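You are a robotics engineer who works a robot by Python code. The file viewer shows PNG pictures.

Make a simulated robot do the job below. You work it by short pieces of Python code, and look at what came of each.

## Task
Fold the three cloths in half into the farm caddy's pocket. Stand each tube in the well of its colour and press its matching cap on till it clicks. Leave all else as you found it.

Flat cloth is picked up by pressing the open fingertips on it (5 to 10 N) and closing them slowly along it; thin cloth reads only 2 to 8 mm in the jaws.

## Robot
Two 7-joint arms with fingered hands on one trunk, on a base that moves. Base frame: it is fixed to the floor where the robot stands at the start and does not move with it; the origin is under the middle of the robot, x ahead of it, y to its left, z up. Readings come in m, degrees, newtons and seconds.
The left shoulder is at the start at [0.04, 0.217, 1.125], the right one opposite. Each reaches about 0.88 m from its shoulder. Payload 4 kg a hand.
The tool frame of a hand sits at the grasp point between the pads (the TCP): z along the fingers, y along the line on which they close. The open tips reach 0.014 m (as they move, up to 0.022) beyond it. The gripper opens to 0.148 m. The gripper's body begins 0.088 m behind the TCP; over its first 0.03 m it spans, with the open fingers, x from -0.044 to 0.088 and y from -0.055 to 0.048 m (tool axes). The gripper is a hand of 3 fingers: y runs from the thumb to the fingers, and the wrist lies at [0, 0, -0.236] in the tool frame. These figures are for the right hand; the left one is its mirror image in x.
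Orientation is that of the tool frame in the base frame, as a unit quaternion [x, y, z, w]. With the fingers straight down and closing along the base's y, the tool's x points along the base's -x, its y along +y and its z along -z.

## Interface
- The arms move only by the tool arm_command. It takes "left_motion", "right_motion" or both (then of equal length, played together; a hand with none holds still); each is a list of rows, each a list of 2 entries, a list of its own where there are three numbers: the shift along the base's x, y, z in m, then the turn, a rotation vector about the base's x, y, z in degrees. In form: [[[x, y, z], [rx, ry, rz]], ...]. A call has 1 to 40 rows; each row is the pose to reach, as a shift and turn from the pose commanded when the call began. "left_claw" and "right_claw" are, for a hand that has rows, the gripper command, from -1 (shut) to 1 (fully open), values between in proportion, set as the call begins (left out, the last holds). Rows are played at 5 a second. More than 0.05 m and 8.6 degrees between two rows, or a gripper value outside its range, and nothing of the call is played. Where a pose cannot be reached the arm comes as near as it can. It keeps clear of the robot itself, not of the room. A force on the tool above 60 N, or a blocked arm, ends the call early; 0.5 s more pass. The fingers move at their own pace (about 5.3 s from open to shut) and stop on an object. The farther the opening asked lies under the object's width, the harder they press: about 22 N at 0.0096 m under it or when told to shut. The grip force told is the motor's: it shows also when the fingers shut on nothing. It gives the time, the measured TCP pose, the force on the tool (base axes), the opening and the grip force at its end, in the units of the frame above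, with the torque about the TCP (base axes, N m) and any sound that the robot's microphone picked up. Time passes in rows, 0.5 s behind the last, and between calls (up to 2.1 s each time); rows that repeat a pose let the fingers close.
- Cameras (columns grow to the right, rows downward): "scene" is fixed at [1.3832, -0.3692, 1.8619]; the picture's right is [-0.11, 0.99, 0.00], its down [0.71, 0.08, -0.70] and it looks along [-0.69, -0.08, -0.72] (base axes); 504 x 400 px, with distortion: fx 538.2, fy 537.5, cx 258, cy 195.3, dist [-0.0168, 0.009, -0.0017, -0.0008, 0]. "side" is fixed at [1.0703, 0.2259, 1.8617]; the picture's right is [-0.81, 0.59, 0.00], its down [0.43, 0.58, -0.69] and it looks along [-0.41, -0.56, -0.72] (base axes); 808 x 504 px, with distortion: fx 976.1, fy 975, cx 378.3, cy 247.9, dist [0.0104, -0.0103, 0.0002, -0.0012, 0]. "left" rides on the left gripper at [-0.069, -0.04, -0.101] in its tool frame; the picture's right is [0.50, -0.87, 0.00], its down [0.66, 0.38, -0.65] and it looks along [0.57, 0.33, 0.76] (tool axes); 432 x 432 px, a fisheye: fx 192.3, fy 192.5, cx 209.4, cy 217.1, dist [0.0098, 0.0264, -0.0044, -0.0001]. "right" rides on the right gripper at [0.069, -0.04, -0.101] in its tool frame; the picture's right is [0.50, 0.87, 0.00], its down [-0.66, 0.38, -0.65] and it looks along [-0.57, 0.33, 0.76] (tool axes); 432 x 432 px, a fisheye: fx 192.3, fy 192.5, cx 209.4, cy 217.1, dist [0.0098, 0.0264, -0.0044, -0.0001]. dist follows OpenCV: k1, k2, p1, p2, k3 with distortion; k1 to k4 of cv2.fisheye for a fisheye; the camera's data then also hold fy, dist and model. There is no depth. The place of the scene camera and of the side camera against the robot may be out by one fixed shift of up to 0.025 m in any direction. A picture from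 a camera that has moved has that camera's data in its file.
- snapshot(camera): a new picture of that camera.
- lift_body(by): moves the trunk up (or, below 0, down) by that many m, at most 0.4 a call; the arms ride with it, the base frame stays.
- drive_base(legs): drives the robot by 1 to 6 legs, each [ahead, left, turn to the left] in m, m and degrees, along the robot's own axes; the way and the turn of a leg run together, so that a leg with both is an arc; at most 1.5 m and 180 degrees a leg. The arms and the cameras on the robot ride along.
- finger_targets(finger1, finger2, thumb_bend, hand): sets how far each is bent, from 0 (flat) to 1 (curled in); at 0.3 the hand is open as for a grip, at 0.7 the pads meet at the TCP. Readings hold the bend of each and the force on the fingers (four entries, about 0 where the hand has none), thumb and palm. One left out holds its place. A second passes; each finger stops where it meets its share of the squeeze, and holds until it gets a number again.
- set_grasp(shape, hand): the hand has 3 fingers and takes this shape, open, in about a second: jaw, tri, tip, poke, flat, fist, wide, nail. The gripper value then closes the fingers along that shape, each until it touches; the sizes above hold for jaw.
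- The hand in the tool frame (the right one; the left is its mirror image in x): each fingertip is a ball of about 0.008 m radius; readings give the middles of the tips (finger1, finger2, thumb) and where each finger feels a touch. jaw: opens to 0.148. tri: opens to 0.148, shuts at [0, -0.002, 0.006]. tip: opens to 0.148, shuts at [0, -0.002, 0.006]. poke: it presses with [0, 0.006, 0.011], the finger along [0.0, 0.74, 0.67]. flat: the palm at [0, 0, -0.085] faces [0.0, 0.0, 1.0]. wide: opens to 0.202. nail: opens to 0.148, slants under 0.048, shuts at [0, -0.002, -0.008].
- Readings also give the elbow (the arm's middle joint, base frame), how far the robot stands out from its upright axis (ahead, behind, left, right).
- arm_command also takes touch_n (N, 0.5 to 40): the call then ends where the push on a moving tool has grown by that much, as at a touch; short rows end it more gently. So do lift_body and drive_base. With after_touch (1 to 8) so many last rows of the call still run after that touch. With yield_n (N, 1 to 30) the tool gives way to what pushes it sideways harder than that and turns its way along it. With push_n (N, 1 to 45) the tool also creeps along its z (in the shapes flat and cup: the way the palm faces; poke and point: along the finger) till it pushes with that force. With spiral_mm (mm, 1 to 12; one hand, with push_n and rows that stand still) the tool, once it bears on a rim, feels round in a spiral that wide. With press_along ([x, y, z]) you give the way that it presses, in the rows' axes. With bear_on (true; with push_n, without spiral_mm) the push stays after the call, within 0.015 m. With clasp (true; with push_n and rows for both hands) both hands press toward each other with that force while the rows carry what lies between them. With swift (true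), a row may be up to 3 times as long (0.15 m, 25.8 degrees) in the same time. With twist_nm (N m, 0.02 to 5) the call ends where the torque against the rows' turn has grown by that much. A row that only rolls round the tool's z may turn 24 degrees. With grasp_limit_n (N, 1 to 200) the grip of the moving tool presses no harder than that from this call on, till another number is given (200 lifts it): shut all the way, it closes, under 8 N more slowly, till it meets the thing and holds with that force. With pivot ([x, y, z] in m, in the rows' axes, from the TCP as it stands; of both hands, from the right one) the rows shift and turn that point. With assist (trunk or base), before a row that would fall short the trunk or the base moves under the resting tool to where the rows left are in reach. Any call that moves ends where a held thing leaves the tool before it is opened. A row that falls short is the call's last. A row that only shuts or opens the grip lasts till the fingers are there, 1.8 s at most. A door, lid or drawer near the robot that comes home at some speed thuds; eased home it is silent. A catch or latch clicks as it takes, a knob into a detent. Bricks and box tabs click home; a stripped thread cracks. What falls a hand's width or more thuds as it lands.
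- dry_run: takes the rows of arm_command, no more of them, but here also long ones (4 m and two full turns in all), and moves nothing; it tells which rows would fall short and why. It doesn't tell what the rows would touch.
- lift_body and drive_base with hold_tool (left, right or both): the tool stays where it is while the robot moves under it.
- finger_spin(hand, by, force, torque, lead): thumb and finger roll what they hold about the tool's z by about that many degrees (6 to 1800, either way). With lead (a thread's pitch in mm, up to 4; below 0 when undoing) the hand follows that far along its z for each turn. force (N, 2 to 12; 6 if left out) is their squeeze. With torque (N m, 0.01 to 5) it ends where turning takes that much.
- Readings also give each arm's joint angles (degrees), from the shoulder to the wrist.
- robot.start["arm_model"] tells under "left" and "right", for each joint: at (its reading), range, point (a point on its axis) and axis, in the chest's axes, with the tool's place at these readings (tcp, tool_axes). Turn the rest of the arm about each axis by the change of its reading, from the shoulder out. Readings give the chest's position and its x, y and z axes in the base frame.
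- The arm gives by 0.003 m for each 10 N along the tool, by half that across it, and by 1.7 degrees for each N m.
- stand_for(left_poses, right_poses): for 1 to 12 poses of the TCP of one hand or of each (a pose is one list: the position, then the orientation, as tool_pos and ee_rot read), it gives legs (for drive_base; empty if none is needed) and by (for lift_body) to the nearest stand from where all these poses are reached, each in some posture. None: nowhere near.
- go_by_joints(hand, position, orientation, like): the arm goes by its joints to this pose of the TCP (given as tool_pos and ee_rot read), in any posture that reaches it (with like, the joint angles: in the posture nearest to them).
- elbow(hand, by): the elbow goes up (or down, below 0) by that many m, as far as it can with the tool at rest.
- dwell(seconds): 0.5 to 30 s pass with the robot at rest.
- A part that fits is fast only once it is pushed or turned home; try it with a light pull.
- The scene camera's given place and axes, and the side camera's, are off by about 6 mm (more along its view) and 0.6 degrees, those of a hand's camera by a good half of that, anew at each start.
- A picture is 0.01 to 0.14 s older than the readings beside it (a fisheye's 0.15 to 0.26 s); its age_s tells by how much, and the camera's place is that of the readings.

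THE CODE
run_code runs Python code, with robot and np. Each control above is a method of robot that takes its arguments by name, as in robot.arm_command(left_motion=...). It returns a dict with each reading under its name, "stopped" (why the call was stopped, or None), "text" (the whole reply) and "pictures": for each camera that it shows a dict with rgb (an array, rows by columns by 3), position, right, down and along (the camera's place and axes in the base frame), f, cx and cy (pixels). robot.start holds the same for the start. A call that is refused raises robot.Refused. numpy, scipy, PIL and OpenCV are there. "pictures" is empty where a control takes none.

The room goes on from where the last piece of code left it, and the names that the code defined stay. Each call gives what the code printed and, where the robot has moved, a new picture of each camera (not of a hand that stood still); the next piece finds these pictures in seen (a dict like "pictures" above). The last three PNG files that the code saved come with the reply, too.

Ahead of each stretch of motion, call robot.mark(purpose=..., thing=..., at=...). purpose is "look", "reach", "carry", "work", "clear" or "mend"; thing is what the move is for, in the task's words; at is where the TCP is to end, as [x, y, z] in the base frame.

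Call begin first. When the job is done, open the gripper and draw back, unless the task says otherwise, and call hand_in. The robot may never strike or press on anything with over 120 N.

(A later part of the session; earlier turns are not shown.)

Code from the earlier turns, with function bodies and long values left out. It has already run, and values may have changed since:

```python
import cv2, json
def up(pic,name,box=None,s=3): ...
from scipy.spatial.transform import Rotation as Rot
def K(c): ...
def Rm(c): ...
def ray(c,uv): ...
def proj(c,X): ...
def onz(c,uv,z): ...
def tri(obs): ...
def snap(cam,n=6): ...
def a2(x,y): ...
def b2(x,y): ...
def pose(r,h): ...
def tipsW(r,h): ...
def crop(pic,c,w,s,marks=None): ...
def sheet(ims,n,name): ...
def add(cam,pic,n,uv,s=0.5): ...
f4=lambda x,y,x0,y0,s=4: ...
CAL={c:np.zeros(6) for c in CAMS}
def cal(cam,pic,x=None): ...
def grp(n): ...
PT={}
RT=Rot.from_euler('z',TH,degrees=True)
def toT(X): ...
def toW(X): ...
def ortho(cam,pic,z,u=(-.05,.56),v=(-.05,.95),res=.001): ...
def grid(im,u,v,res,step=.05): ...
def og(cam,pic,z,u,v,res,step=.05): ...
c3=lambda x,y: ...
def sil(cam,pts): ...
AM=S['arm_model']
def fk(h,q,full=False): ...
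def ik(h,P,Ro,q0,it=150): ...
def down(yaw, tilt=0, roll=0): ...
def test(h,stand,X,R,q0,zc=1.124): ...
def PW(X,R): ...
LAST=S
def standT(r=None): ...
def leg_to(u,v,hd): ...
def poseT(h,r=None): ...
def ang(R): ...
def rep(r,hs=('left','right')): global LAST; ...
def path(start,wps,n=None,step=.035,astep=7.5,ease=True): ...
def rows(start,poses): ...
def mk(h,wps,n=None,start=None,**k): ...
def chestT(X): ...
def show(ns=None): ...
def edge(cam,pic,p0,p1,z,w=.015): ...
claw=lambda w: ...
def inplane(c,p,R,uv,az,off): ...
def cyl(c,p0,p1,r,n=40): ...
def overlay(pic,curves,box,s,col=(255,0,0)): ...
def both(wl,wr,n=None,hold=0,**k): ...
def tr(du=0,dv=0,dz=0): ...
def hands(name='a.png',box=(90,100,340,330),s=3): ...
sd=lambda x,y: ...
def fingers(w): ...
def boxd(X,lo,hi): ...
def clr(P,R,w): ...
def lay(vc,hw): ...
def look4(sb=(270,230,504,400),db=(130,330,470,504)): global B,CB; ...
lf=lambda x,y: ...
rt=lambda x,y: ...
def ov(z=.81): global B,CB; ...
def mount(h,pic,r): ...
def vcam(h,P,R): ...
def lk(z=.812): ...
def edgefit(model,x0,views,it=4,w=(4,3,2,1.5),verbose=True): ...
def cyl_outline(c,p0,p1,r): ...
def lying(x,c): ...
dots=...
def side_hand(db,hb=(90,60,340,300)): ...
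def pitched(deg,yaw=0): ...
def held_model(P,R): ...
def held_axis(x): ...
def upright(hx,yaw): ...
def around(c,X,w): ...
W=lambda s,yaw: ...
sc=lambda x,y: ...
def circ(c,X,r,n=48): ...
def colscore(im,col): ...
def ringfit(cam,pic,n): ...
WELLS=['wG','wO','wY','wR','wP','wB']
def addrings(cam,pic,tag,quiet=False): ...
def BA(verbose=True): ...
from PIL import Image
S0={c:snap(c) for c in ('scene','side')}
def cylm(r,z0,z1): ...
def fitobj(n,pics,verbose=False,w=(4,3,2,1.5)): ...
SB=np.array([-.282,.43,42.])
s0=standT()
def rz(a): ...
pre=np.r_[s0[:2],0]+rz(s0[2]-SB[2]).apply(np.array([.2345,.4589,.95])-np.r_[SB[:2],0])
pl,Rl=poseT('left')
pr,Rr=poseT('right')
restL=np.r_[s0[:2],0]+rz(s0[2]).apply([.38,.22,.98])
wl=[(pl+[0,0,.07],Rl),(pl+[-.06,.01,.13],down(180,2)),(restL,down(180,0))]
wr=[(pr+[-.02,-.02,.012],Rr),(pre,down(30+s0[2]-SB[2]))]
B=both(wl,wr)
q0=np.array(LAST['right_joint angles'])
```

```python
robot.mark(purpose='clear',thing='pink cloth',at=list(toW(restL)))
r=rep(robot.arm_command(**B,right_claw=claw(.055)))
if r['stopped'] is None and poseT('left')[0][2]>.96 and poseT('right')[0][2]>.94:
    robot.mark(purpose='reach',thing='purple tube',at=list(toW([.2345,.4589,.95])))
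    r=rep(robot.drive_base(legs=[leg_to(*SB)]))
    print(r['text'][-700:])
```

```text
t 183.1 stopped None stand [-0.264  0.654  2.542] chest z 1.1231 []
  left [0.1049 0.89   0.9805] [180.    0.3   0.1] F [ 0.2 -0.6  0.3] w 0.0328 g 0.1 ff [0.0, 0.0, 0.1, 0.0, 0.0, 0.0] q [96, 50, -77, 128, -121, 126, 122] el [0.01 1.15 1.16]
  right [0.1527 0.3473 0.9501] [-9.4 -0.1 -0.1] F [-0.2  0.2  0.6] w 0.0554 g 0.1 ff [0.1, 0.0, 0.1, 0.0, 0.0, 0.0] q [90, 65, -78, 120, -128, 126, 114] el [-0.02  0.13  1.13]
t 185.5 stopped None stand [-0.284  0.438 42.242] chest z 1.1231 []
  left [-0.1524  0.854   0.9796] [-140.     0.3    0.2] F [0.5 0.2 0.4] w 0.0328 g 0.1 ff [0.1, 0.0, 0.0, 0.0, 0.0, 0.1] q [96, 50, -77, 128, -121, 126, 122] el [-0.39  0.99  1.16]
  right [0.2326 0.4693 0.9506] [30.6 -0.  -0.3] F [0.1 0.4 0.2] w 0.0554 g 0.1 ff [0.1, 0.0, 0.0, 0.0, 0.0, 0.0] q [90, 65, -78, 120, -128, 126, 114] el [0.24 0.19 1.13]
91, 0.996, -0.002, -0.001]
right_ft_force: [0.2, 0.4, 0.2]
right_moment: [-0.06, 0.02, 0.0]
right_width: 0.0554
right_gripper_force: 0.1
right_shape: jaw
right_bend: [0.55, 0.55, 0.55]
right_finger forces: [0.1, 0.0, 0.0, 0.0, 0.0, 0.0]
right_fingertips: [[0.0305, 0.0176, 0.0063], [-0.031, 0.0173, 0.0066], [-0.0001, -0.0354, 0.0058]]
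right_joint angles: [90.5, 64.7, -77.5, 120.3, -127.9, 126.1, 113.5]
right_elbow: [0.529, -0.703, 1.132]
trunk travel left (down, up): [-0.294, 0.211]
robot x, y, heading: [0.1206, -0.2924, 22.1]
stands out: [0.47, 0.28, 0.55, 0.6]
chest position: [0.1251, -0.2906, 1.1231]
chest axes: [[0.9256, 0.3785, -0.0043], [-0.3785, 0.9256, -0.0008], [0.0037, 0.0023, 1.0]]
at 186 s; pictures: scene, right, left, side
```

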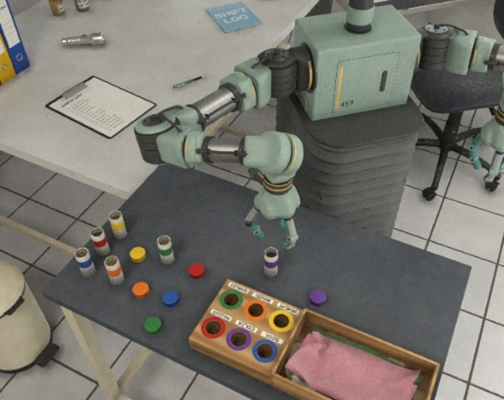

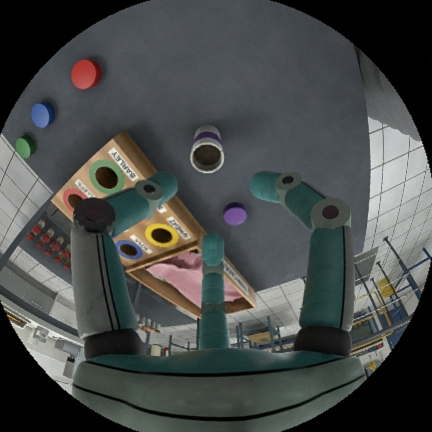

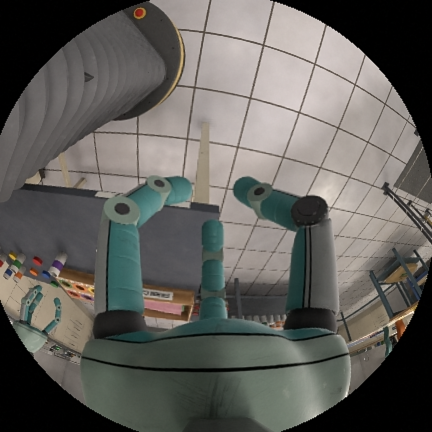

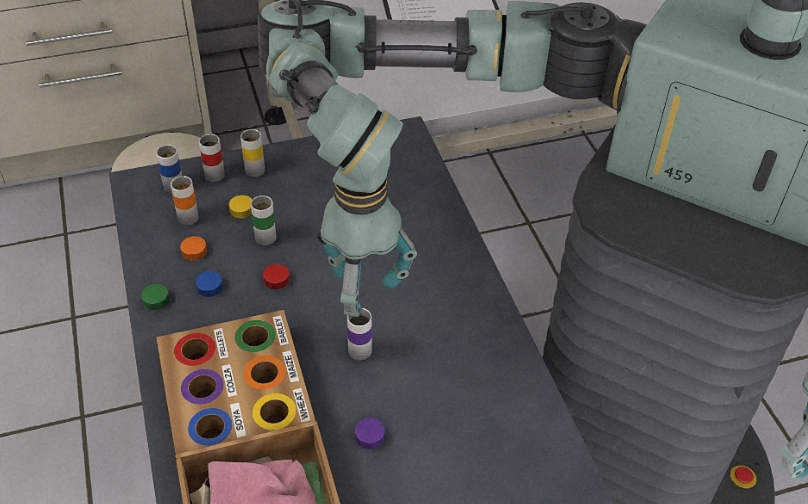

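```python
S1={c:snap(c) for c in ('scene','side','right')}
for n in WELLS:
    f=ringfit('right',S1['right'],n)
    if f: print(n,(1000*(toT(f[0])-toT(PT[n]))[:2]).round(1),(f[1]*1000).round(1),round(f[2],2))
for n in ['tP','cP','cR','cB']:
    print(n,(1000*(fitobj(n,{'right':S1['right']},True)-toT(PT[n])[:2])).round(1))
c=cal('right',S1['right'])
def ring3(X,r,n=40): a=np.linspace(0,2*np.pi,n); return np.array([toW(np.array(X)+[r*np.cos(t),r*np.sin(t),0]) for t in a])
cur=[proj(c,ring3(toT(PT[n]),r)) for n in WELLS for r in (.0173,.0265)]+[proj(c,ring3(toT(PT['tP']),.016))]+[proj(c,ring3(toT(PT[n]),.0187)) for n in ('cP','cR','cB')]
Image.fromarray(overlay(S1['right'],cur,(20,40,300,300),4)).save('a.png')
Image.fromarray(overlay(S1['scene'],[],(260,310,460,400),6)).save('b.png')
```

```text
wG [0.4 3. ] [27. 17.] 0.84
wY [0.2 3.3] [27.2 17.2] 0.85
wR [1.  3.3] [27.5 17.2] 0.57
wP [2.3 1.6] [26.  18.3] 0.24
wB [0.6 3.1] [26.8 16.4] 0.86
fit n 54 med 0.25
tP [-0.2  3.1]
fit n 54 med 0.28
cP [0.7 2.7]
fit n 58 med 0.3
cR [0.9 2.6]
fit n 50 med 0.32
cB [1.1 2.4]
at 186 s; pictures: a.png, b.png
```

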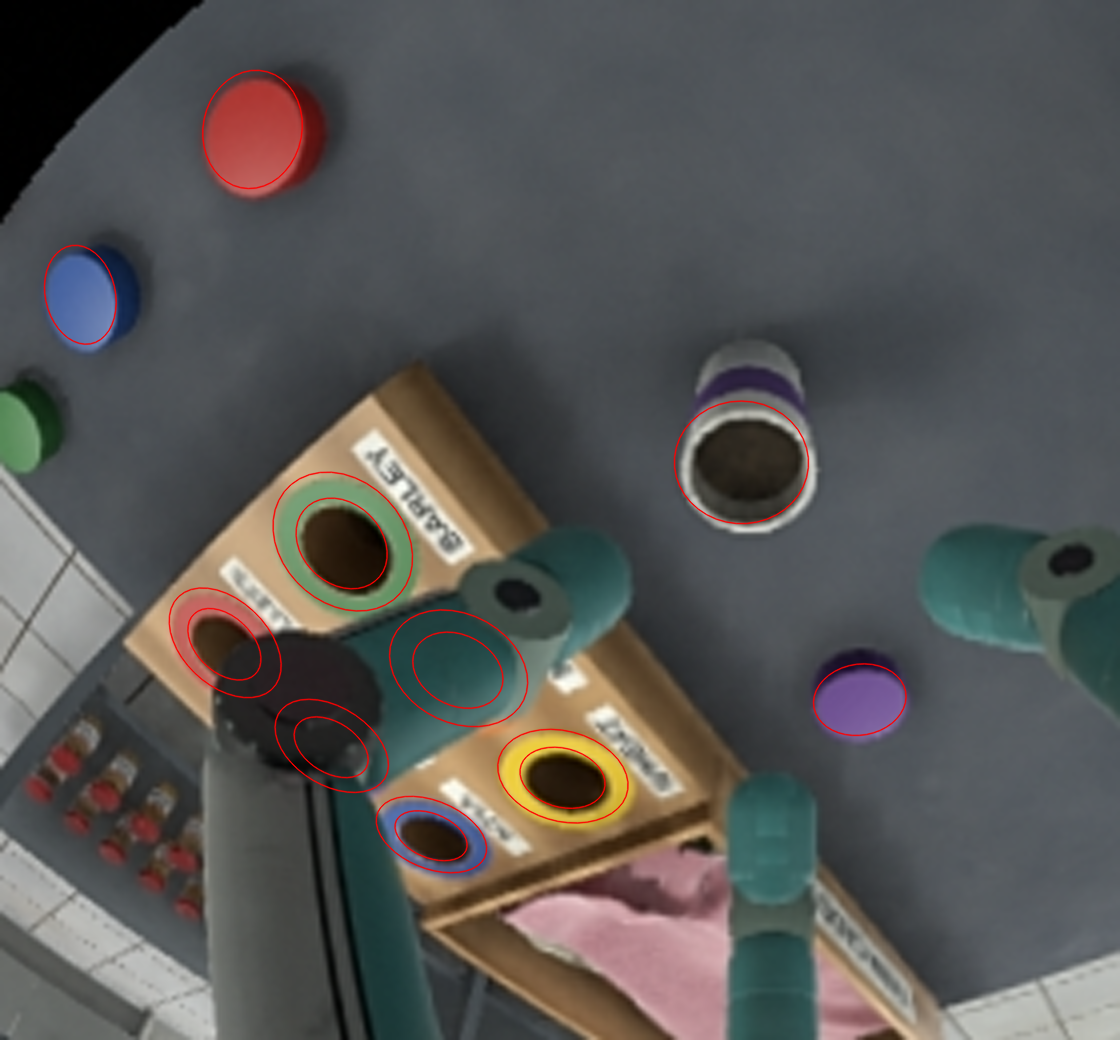

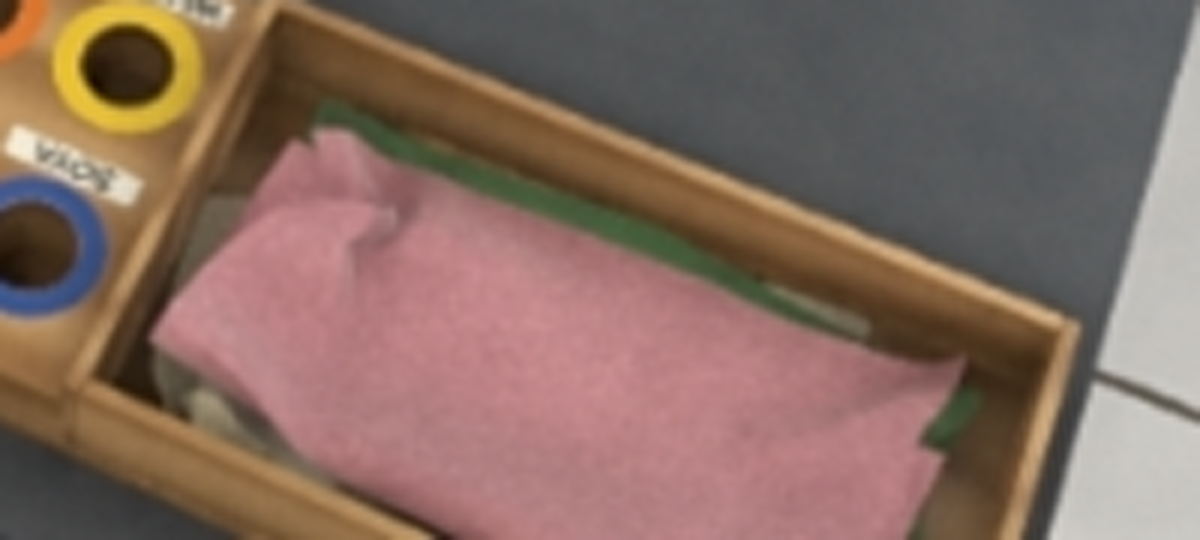

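```python
OFF=np.array([.0005,.003,0])
def tp(n,z): X=toT(PT[n])+OFF; X[2]=z; return X
def go(wps,n=None,hold=0,step=.035,astep=7.5,**k):
    m=mk('right',wps,n,step=step,astep=astep); m=m+[m[-1]]*hold
    return rep(robot.arm_command(right_motion=m,**k),('right',))
def grip(w,**k): return rep(robot.arm_command(right_motion=[tr()],right_claw=claw(w),**k),('right',))
R30=down(30); X=tp('tP',.869)+[-.0007,0,0]
robot.mark(purpose='reach',thing='purple tube',at=list(toW(X)))
r=go([(X+[0,0,.035],R30),(X,R30)],n=5,right_claw=claw(.048))
r=grip(0.015,grasp_limit_n=12)
print(r['right_fingertips'],r['right_moment'])
if .027<r['right_width']<.035:
    Wp=tp('wP',.918)
    robot.mark(purpose='carry',thing='purple tube',at=list(toW(Wp)))
    r=go([(X+[.003,0,.04],R30),(X+[.06,.007,.066],R30),(Wp+[-.03,-.003,.015],R30),(Wp,R30)],step=.03)
    print(r['right_fingertips'])
    S2={c:snap(c) for c in ('scene','side','right')}
    Image.fromarray(overlay(S2['right'],[],(60,20,360,300),4)).save('a.png')
    Image.fromarray(overlay(S2['side'],[],(140,270,320,450),5)).save('b.png')
    Image.fromarray(overlay(S2['scene'],[],(180,250,310,380),7)).save('c.png')
```

```text
t 187.1 stopped None stand [-0.284  0.438 42.242] chest z 1.1232 []
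  right [0.2346 0.46   0.869 ] [30.  -0.1 -0.2] F [-0.1  0.9  0. ] w 0.0476 g 0.0 ff [0.1, 0.0, 0.0, 0.1, 0.0, 0.0] q [78, 67, -78, 122, -131, 114, 119] el [0.23 0.18 1.09]
t 188.2 stopped None stand [-0.284  0.438 42.242] chest z 1.1231 []
  right [0.2346 0.46   0.8686] [30.  -0.1 -0.2] F [-0.2  0.3  0.1] w 0.0281 g 12.1 ff [10.0, 9.5, 0.1, 0.0, 9.5, 0.1] q [78, 67, -78, 122, -131, 114, 119] el [0.23 0.18 1.09]
[[0.0195, 0.0109, 0.0064], [-0.0177, 0.0102, 0.0046], [-0.0006, -0.0216, 0.0063]] [-0.07, -0.01, 0.02]
t 190.9 stopped None stand [-0.284  0.438 42.242] chest z 1.1231 []
  right [0.4493 0.4886 0.918 ] [30.  -0.1  0.5] F [-1.   1.1 -0.3] w 0.0277 g 11.8 ff [10.1, 9.5, 0.0, 0.0, 9.5, 0.0] q [91, 51, -85, 62, -131, 117, 74] el [0.26 0.28 1.13]
[[0.0195, 0.0109, 0.0064], [-0.0177, 0.0102, 0.0046], [-0.0006, -0.0216, 0.0063]]
at 191 s; pictures: scene, right, side, a.png, b.png, c.png
```

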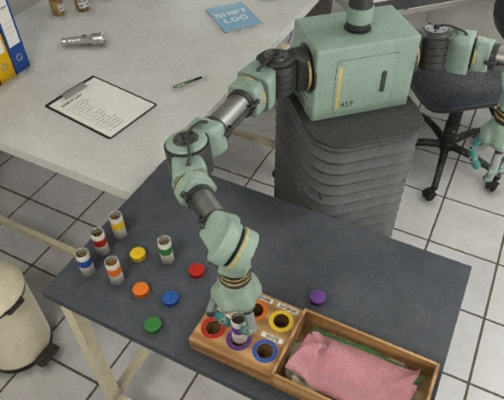

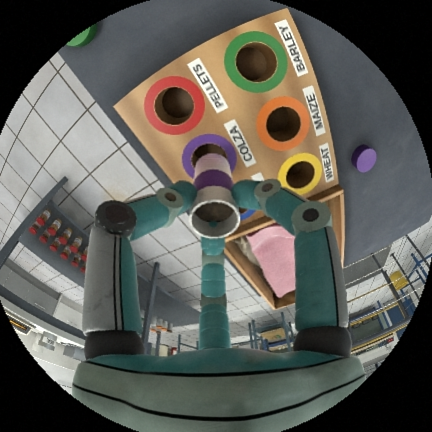

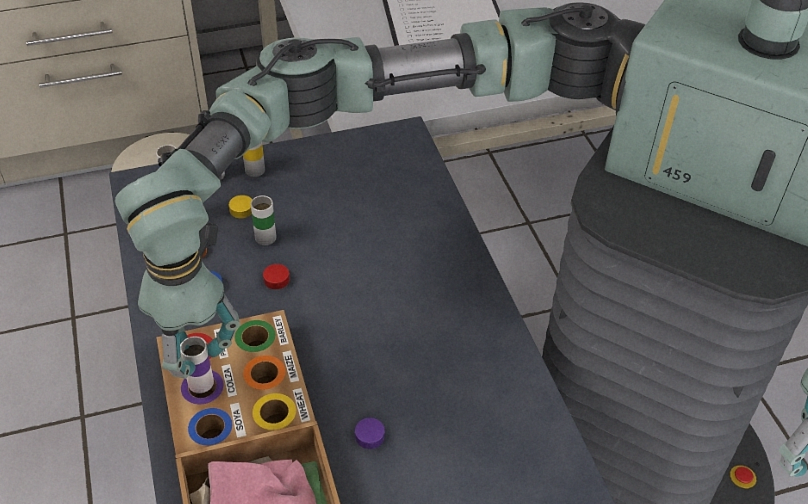

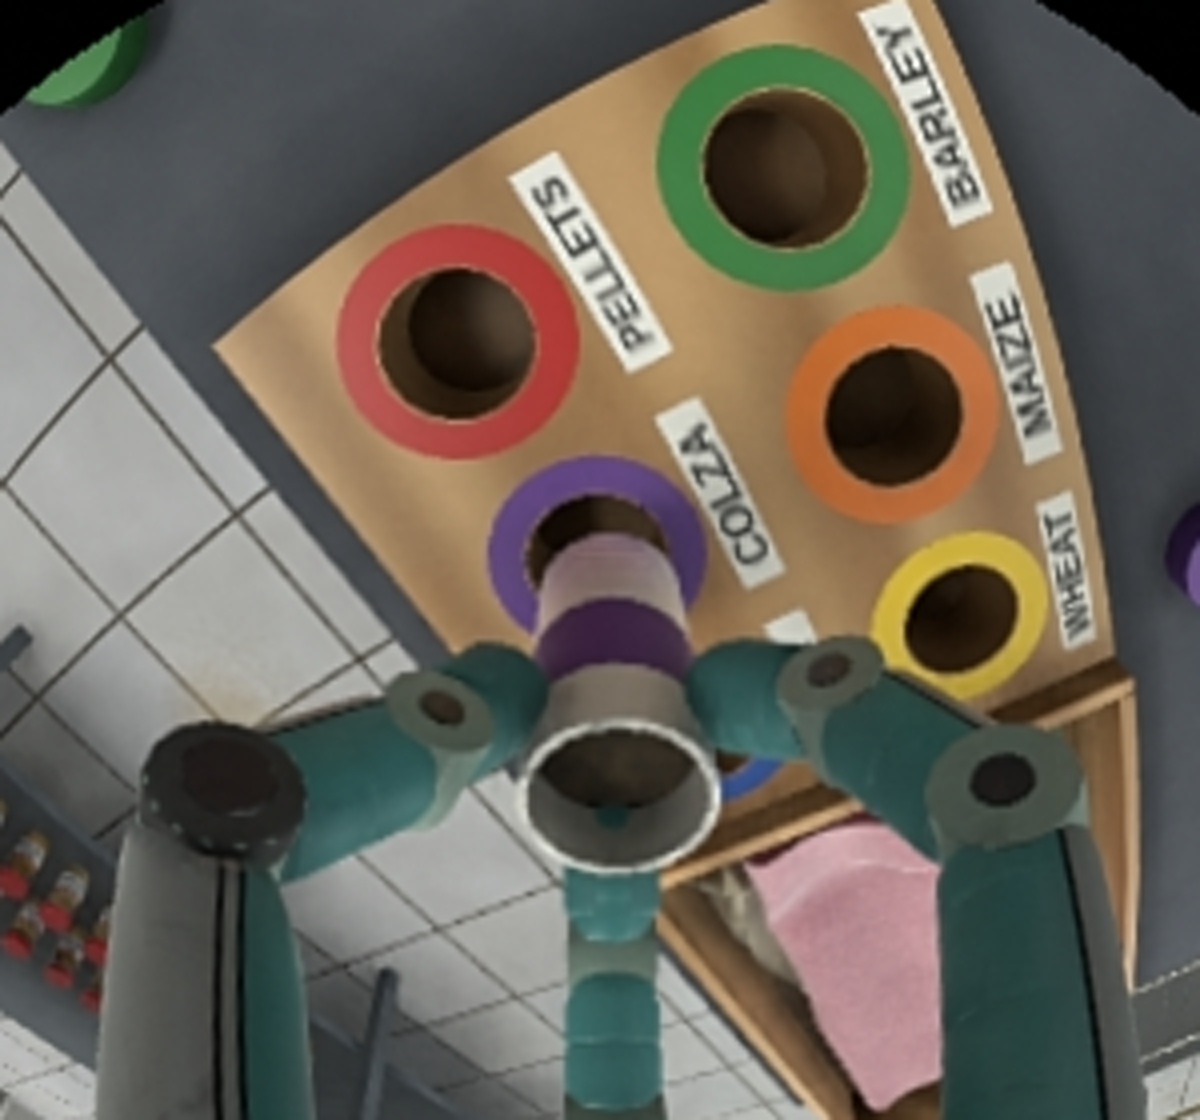

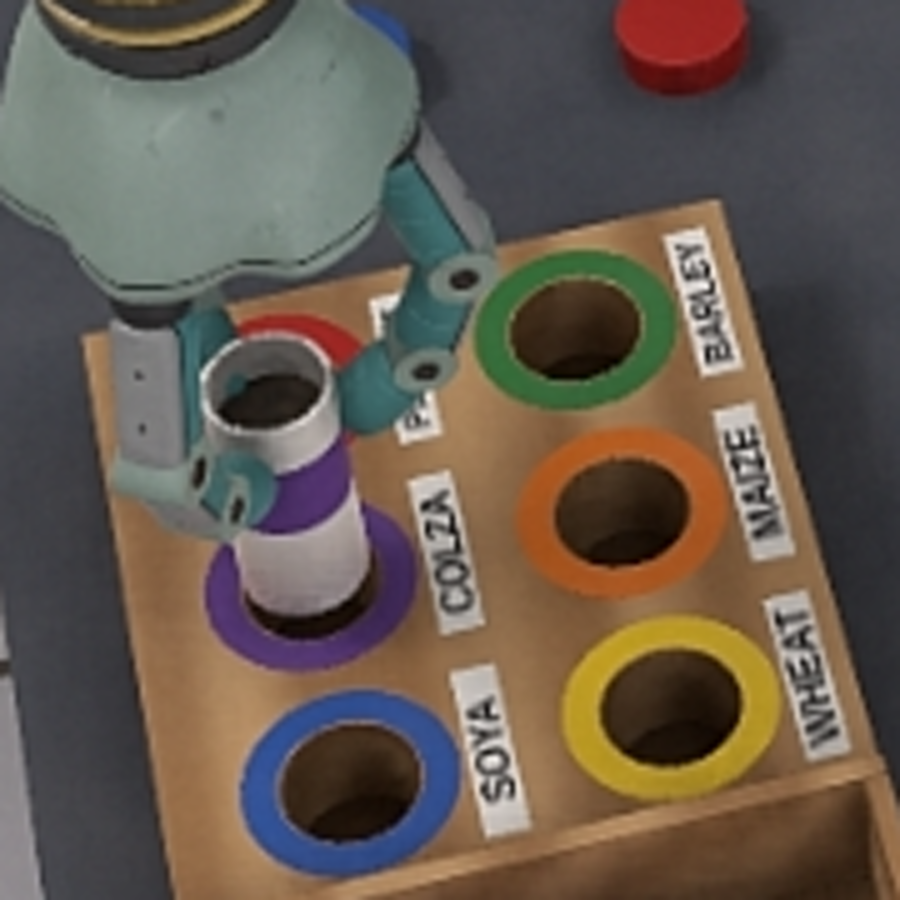

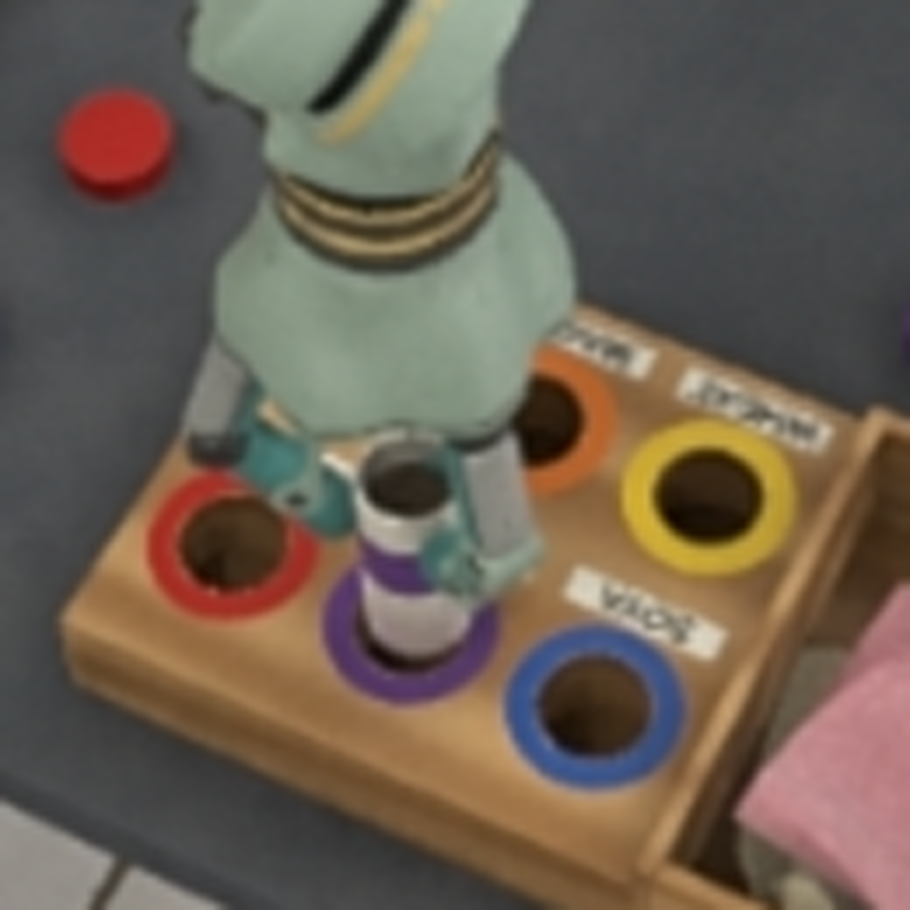

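```python
def welloff(pic,verbose=True,thr=.7):
    ds=[]
    for n in WELLS:
        keep=PT[n].copy(); PT[n]=toW(toT(keep)+OFF)
        try: f=ringfit('right',pic,n)
        finally: PT[n]=keep
        if f:
            d=(toT(f[0])-toT(PT[n]))[:2]
            if verbose: print(' ',n,(1000*d).round(1),(f[1]*1000).round(1),round(f[2],2))
            if f[2]>thr: ds.append(d)
    return np.r_[np.mean(ds,0),0] if ds else None
def calR(pic,off):
    c=cal('right',pic); c['position']=c['position']-RT.apply(off); return c
def tubem(x,c):
    top=np.array([x[0],x[1],x[4]]); b=np.array([x[2],x[3],x[4]-.0725]); return cyl_outline(c,toW(b),toW(top),.016)
def fittube(S,off,x0=None,cams=('right','side','scene'),w=(4,3,2,1.5)):
    P,_=poseT('right'); P=P-off
    V=[(calR(S[k],off) if k=='right' else cal(k,S[k]),S[k],1 if k=='right' else .6) for k in cams]
    x=edgefit(tubem,x0 if x0 is not None else [P[0],P[1],P[0],P[1],P[2]+.006],V,w=w)
    ims=[]
    for (c,p,_),k in zip(V,cams):
        hw={'right':60,'side':50,'scene':30}[k]
        ims.append(dots(p,tubem(x,c)[0],around(c,[x[0],x[1],x[4]-.03],hw),600//(2*hw)))
    Image.fromarray(np.hstack(ims)).save('a.png'); return x
off=welloff(S2['right']); print(off)
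x=fittube(S2,off); P,R=poseT('right')
print('top-TCP',(1000*(np.r_[x[:2],x[4]]-(P-off))).round(1),'bot-TCP',(1000*(x[2:4]-(P-off)[:2])).round(1),'bot-well',(1000*(x[2:4]-toT(PT['wP'])[:2])).round(1))
```

```text
wG [1.1 0.4] [26.9 17.1] 0.98
  wO [1.2 0.5] [27.  17.3] 0.94
  wY [1.2 0.5] [27.  17.3] 0.81
  wR [1.7 0.5] [27.  17.2] 0.98
  wP [1.6 0.7] [26.9 17.2] 0.61
[0.0013 0.0005 0.    ]
fit n 123 med 0.18
top-TCP [ 1.2 -0.1  7.2] bot-TCP [1.2 1.6] bot-well [0.3 4.2]
at 191 s; pictures: a.png
```

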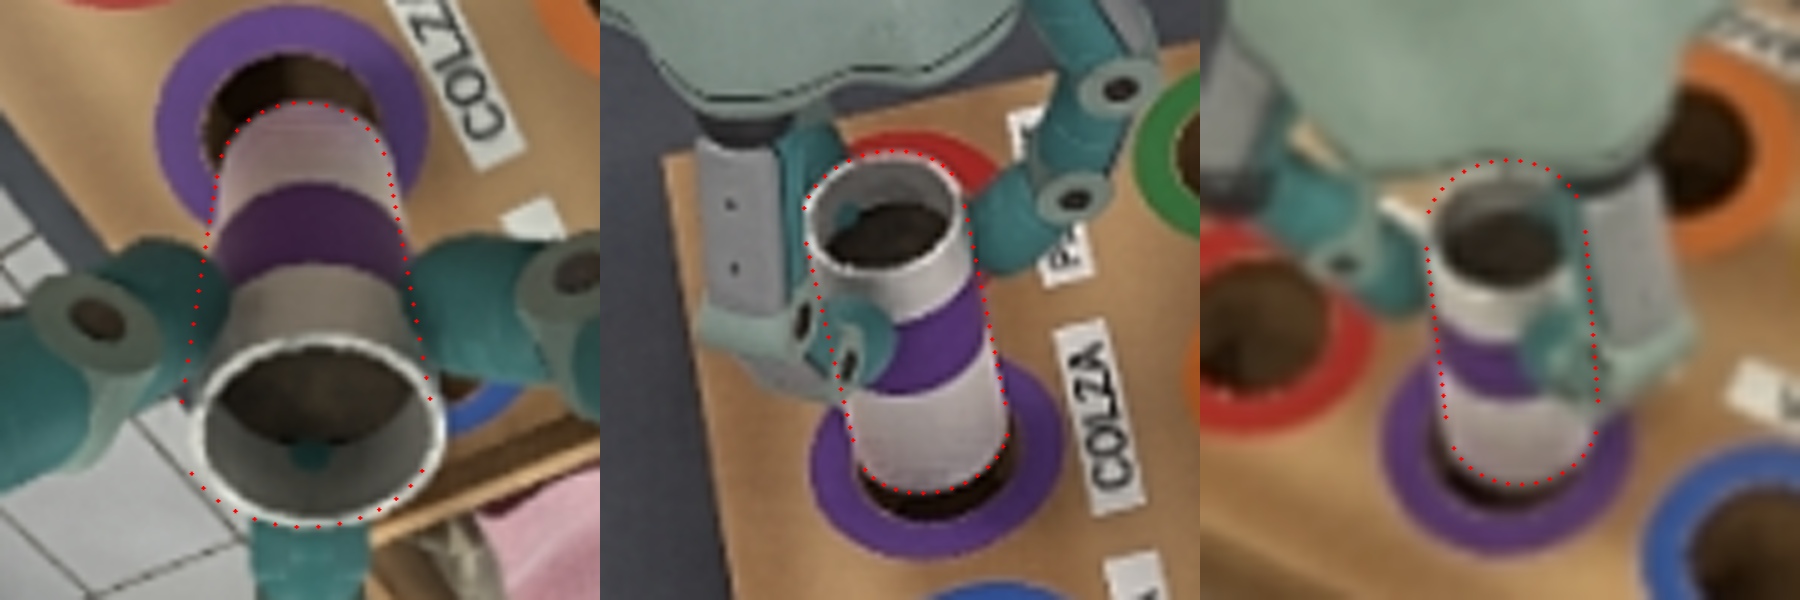

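```python
for cams in [('right',),('side','scene'),('right','side'),('right','scene')]:
    y=fittube(S2,off,x0=x,cams=cams,w=(2,2,1.5,1.5))
    print(cams,'top-TCP',(1000*(np.r_[y[:2],y[4]]-(P-off))).round(1),'bot-well',(1000*(y[2:4]-toT(PT['wP'])[:2])).round(1))
for k in ('side','scene'):
    for n in WELLS:
        f=ringfit(k,S2[k],n)
        if f and f[2]>.6: print(k,n,(1000*(toT(f[0])-toT(PT[n]))[:2]).round(1),(f[1]*1000).round(1),round(f[2],2))
print(CAL['right'][:3],np.degrees(CAL['right'][3:]))
c=S2['right']; print(R.inv().apply(toT(c['position'])-P), R.inv().apply(RT.inv().apply(c['along'])))
```

```text
fit n 43 med 0.23
('right',) top-TCP [-0.2 -2.9  8.5] bot-well [-0.8  4.1]
fit n 89 med 0.11
('side', 'scene') top-TCP [ 1.3 -0.6  6.4] bot-well [0.6 3.3]
fit n 91 med 0.24
('right', 'side') top-TCP [ 1.6 -0.5  7. ] bot-well [-0.5  4.3]
fit n 81 med 0.33
('right', 'scene') top-TCP [ 1.3 -0.9  6.7] bot-well [-0.6  4.6]
side wG [-0.1 -0. ] [26.9 17. ] 0.94
side wO [-0. -0.] [27.  17.3] 0.93
side wY [-0. -0.] [27.  17.5] 0.94
side wP [0.1 0.1] [26.9 17.1] 0.62
side wB [0. 0.] [26.9 17. ] 0.93
scene wY [-0. -0.] [27. 17.] 0.95
scene wR [0.3 0.1] [26.4 16.5] 0.88
scene wB [-0.  -0.1] [26.7 16.7] 0.96
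[-0.0031 -0.0022  0.0032] [0.0653 0.2919 0.2153]
[ 0.0691 -0.0399 -0.1006] [-0.5674  0.3274  0.7556]
at 191 s; pictures: a.png
```

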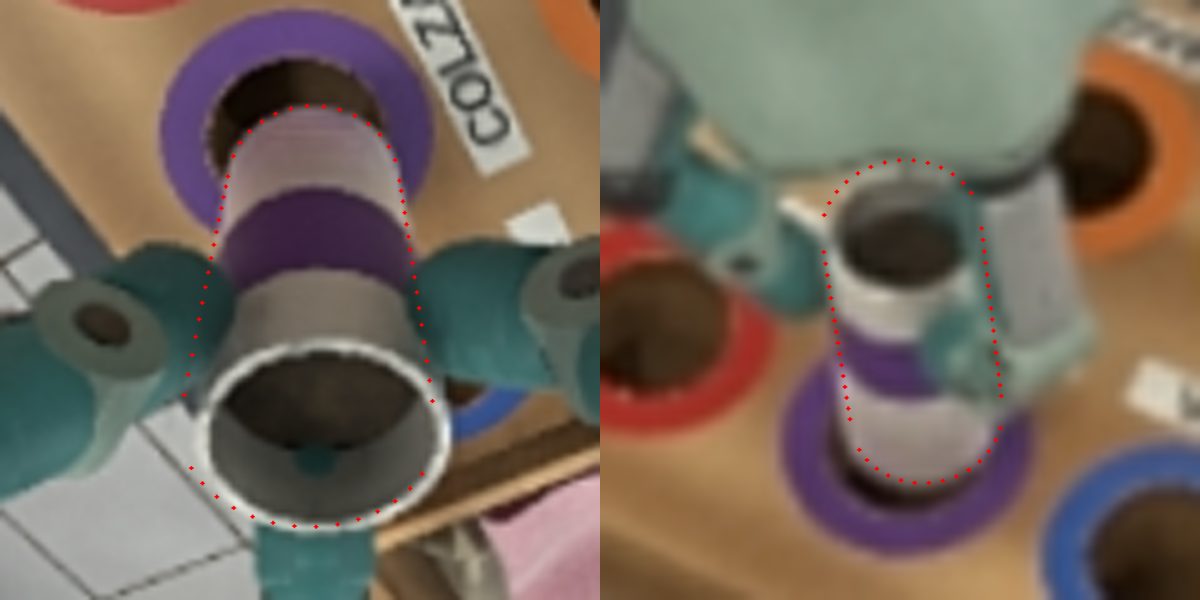

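```python
P,R=poseT('right'); Q=P+[-.0002,-.003,0]
robot.mark(purpose='carry',thing='purple tube',at=list(toW([Q[0],Q[1],.875])))
m=rows((P,R),[(Q+[0,0,-.001],R30),(Q+[0,0,-.004],R30)]+[(np.r_[Q[:2],z],R30) for z in np.linspace(.909,.871,9)])
r=rep(robot.arm_command(right_motion=m,touch_n=4),('right',)); print(r['text'][:200],r['right_fingertips'],r['right_moment'])
def look(X,hw=(70,60,36),cams=('right','side','scene'),f='a.png'):
    S={c:snap(c) for c in cams}; ims=[]
    for k,h in zip(cams,hw):
        p=proj(cal(k,S[k]),toW(X)).round().astype(int); im=cv2.copyMakeBorder(S[k]['rgb'],h,h,h,h,cv2.BORDER_CONSTANT)[max(p[1],0):p[1]+2*h,max(p[0],0):p[0]+2*h]
        ims.append(cv2.resize(im,(600,600),interpolation=cv2.INTER_CUBIC))
    Image.fromarray(np.hstack(ims)).save(f); return S
S3=look(np.r_[Q[:2],.86])
```

```text
t 193.9 stopped stopped in row 11 (right hand): the force on the tool changed by as much as was asked; the commanded pose now lies on the row's line, as far along as the tool got stand [-0.284  0.438 42.242] chest z 1.1231 []
  right [0.4493 0.4858 0.8749] [30.   0.2 -0.1] F [0.3 0.9 0.5] w 0.0296 g 12.3 ff [12.0, 10.4, 0.0, 0.0, 10.9, 0.0] q [86, 51, -83, 63, -131, 112, 78] el [0.26 0.28 1.11]
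time_s: 193.9
left_tool_pos: [0.3882, 0.051, 0.9802]
left_ee_rot: [0.985, 0.171, 0.003, 0.0]
left_ft_force: [0.2, -0.2, -0.3]
left_moment: [0.01, 0.04, 0.01]
left_width: 0.0328
left_gripper_force: 0.1 [[0.0189, 0.0099, 0.0052], [-0.0177, 0.0102, 0.0046], [-0.0002, -0.0209, 0.0052]] [-0.1, 0.08, 0.01]
at 194 s; pictures: scene, right, side, a.png
```

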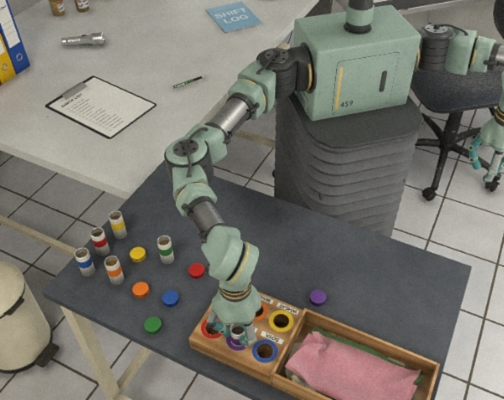

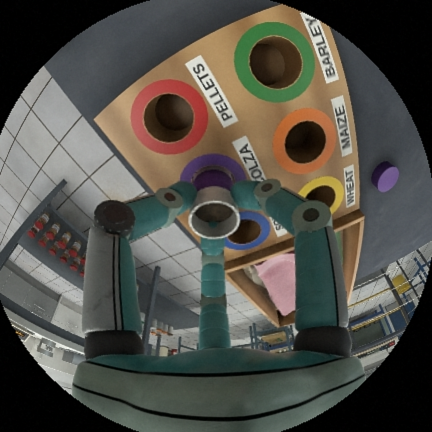

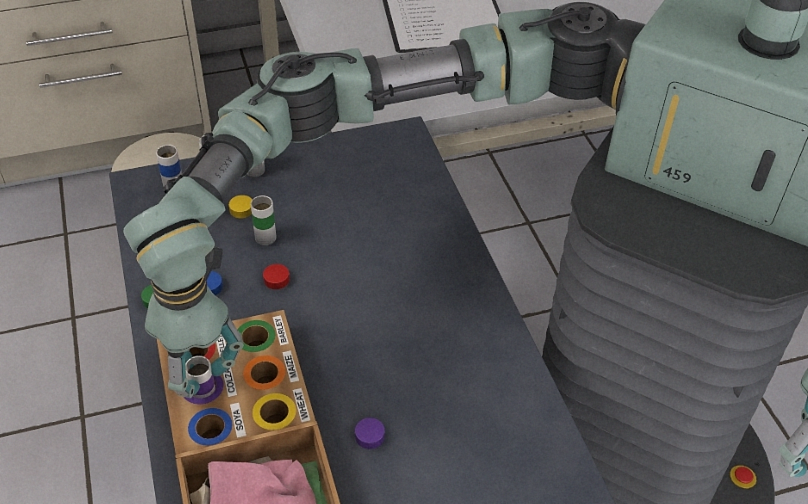

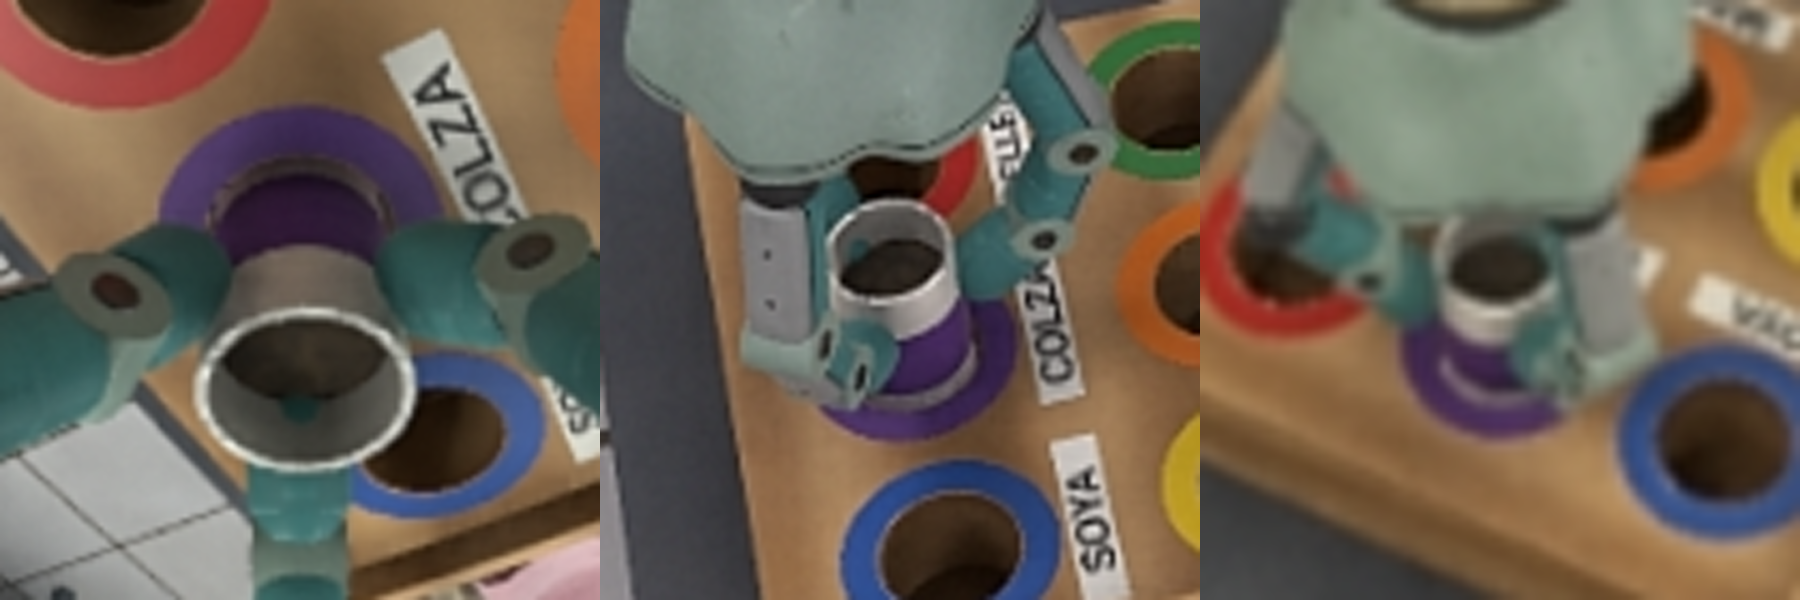

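```python
def clear_cyl(X,R,w,objs):
    F=fingers(w); Pn=np.array(X)+R.apply(F[:,:3]); best=(9,None)
    for n,(c,rad,zt) in objs.items():
        dr=np.hypot(*(Pn[:,:2]-c[:2]).T)-rad; dz=Pn[:,2]-zt
        d=(np.where((dr>0)&(dz>0),np.hypot(dr,dz),np.maximum(dr,dz))-F[:,3]).min()
        if d<best[0]: best=(round(float(d),4),n)
    return best
order='GYROB'; left=list(order); done=['P']
for k in order:
    left.remove(k)
    a=clear_cyl(np.r_[toT(PT['t'+k])[:2],.869],R30,.048,{n:(toT(PT['t'+n]),.016,.875) for n in left})
    b=clear_cyl(np.r_[toT(PT['w'+k])[:2],.875],R30,.043,{n:(toT(PT['w'+n]),.016,.881) for n in done}); done.append(k)
    print(k,a,b)
OFF=np.array([.001,.0012,0])
def release_to(thing,nxt,X,w0=.042,w1=.048,zup=.925,R=None):
    R=R or R30; P,_=poseT('right')
    robot.mark(purpose='clear',thing=thing,at=list(toW(P+[0,0,.03]))); r=grip(w0)
    if r['right_width']<w0-.004: print('not open'); return r
    P,_=poseT('right'); d=np.r_[(X-P)[:2],0]; e=d/np.linalg.norm(d)
    robot.mark(purpose='reach',thing=nxt,at=list(toW(X)))
    return go([(np.r_[P[:2],P[2]+.025],R30),(np.r_[(P+.035*e)[:2],zup],R30),(np.r_[(X-.03*e)[:2],zup],R),(X,R)],right_claw=claw(w1),step=.035)
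NAME=dict(G='green',Y='yellow',R='red',O='orange',B='blue',P='purple')
r=release_to('purple tube','green tube',tp('tG',.905),w0=.044,w1=.048)
def fitR(n,pic,off=None):
    off=OFF if off is None else off
    m=cylm(.016,.8025,.875) if n[0]=='t' else cylm(.0187,.8,.8125); c=cal('right',pic)
    x=edgefit(m,(toT(PT[n])+off)[:2],[(c,pic,1)],w=(5,3,2,1.5))
    Image.fromarray(dots(pic,m(x,c)[0],around(c,np.r_[x,.85 if n[0]=='t' else .81],60),6)).save('b.png')
    print(n,'seen - map',(1000*(x-toT(PT[n])[:2])).round(1)); return x
xg=fitR('tG',snap('right'))
```

```text
G (0.0645, 'O') (0.036, 'P')
Y (0.0266, 'R') (0.0401, 'P')
R (0.0291, 'B') (0.0076, 'P')
O (0.0197, 'B') (0.0076, 'Y')
B (9, None) (0.0106, 'Y')
t 195.0 stopped None stand [-0.284  0.438 42.242] chest z 1.1231 []
  right [0.4494 0.486  0.8753] [30.   0.3 -0. ] F [0.3 0.6 0.6] w 0.0445 g 0.1 ff [0.1, 0.0, 0.0, 0.1, 0.0, 0.1] q [86, 51, -83, 63, -131, 112, 78] el [0.26 0.28 1.11]
t 197.9 stopped None stand [-0.284  0.438 42.242] chest z 1.1232 []
  right [0.3145 0.2144 0.9044] [30.  -0.3 -0.2] F [-0.3  0.5  0.4] w 0.0484 g 0.0 ff [0.0, 0.0, 0.0, 0.1, 0.0, 0.0] q [87, 99, -84, 108, -126, 114, 74] el [0.12 0.01 1.13]
fit n 54 med 0.2
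tG seen - map [ 0.9 -0.2]
at 198 s; pictures: scene, right, side, b.png
```

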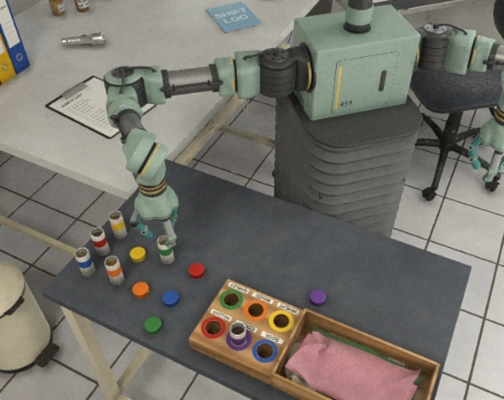

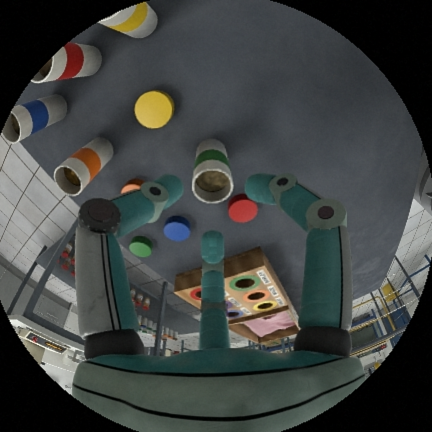

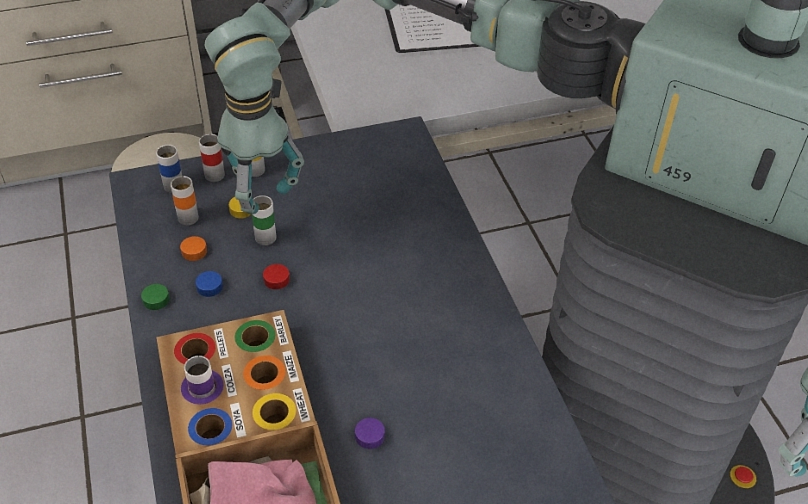

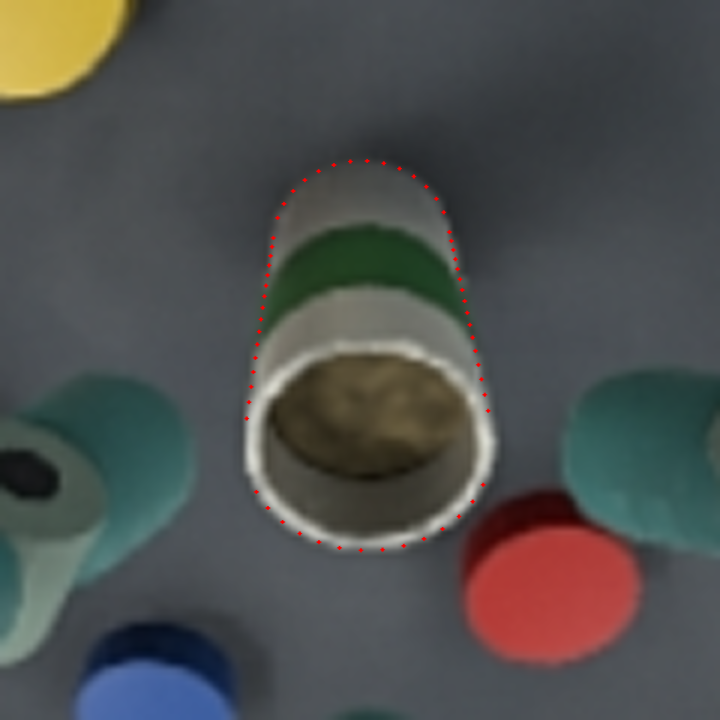

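```python
def take_tube(k,xy,zup=.935):
    X=np.r_[xy,.869]; nm=NAME[k]+' tube'
    robot.mark(purpose='reach',thing=nm,at=list(toW(X)))
    P,_=poseT('right'); r=go([(np.r_[xy,P[2]-.012],R30),(X,R30)],n=3)
    r=grip(0.015,grasp_limit_n=10)
    if not(.026<r['right_width']<.035): print('BAD GRIP'); return None
    Wp=tp('w'+k,.917); X=poseT('right')[0]; d=np.r_[(Wp-X)[:2],0]; e=d/np.linalg.norm(d)
    robot.mark(purpose='carry',thing=nm,at=list(toW(Wp)))
    if zup<.95: wps=[(X+[0,0,.03],R30),(np.r_[(X+.04*e)[:2],zup-.005],R30),(np.r_[(Wp-.035*e)[:2],zup-.003],R30),(Wp,R30)]
    else: wps=[(X+[0,0,.045],R30),(np.r_[(X+.012*e)[:2],zup-.012],R30),(np.r_[(X+.06*e)[:2],zup],R30),(np.r_[(Wp-.035*e)[:2],zup],R30),(np.r_[(Wp-.004*e)[:2],zup-.018],R30),(Wp,R30)]
    r=go(wps,step=.032)
    S={c:snap(c) for c in ('scene','side','right')}
    off=welloff(S['right'],False,.6); print('off',off)
    if off is None: off=OFF
    P,R=poseT('right'); out={}
    for cams in [('side','scene'),('right',),('right','side','scene')]:
        y=fittube(S,off,cams=cams); out[cams]=y
        print(cams,'top-TCP',(1000*(np.r_[y[:2],y[4]]-(P-off))).round(1),'top-well',(1000*(y[:2]-toT(PT['w'+k])[:2])).round(1),'bot-well',(1000*(y[2:4]-toT(PT['w'+k])[:2])).round(1))
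    return S,off,y
res=take_tube('G',xg)
```

```text
t 198.9 stopped None stand [-0.284  0.438 42.242] chest z 1.1231 []
  right [0.314  0.2126 0.8695] [30.   0.2 -0.1] F [-0.6  1.4  0.6] w 0.0484 g 0.1 ff [0.0, 0.1, 0.1, 0.0, 0.0, 0.0] q [86, 100, -90, 109, -123, 104, 79] el [0.11 0.01 1.13]
t 200.1 stopped None stand [-0.284  0.438 42.242] chest z 1.1231 []
  right [0.3139 0.2126 0.8691] [30.   0.2 -0.1] F [-0.9  0.8  0.9] w 0.0296 g 10.4 ff [8.1, 8.3, 0.0, 0.1, 7.8, 0.0] q [86, 100, -90, 109, -123, 104, 79] el [0.11 0.01 1.13]
t 202.8 stopped None stand [-0.284  0.438 42.242] chest z 1.1229 []
  right [0.3697 0.4247 0.9171] [30.   0.2 -0.1] F [-0.5  0.5 -0.6] w 0.0296 g 10.0 ff [8.3, 8.6, 0.0, 0.1, 7.7, 0.0] q [89, 67, -82, 93, -130, 119, 88] el [0.24 0.18 1.12]
off [0.0009 0.0019 0.    ]
fit n 97 med 0.16
('side', 'scene') top-TCP [1.5 2.1 6.4] top-well [1.4 1.2] bot-well [1.1 2.1]
fit n 49 med 0.22
('right',) top-TCP [ 0.9 -0.2  6. ] top-well [ 0.7 -1. ] bot-well [0.2 1.2]
fit n 144 med 0.22
('right', 'side', 'scene') top-TCP [1.2 2.3 6. ] top-well [1.1 1.5] bot-well [0.7 1.2]
at 203 s; pictures: scene, right, side, a.png
```

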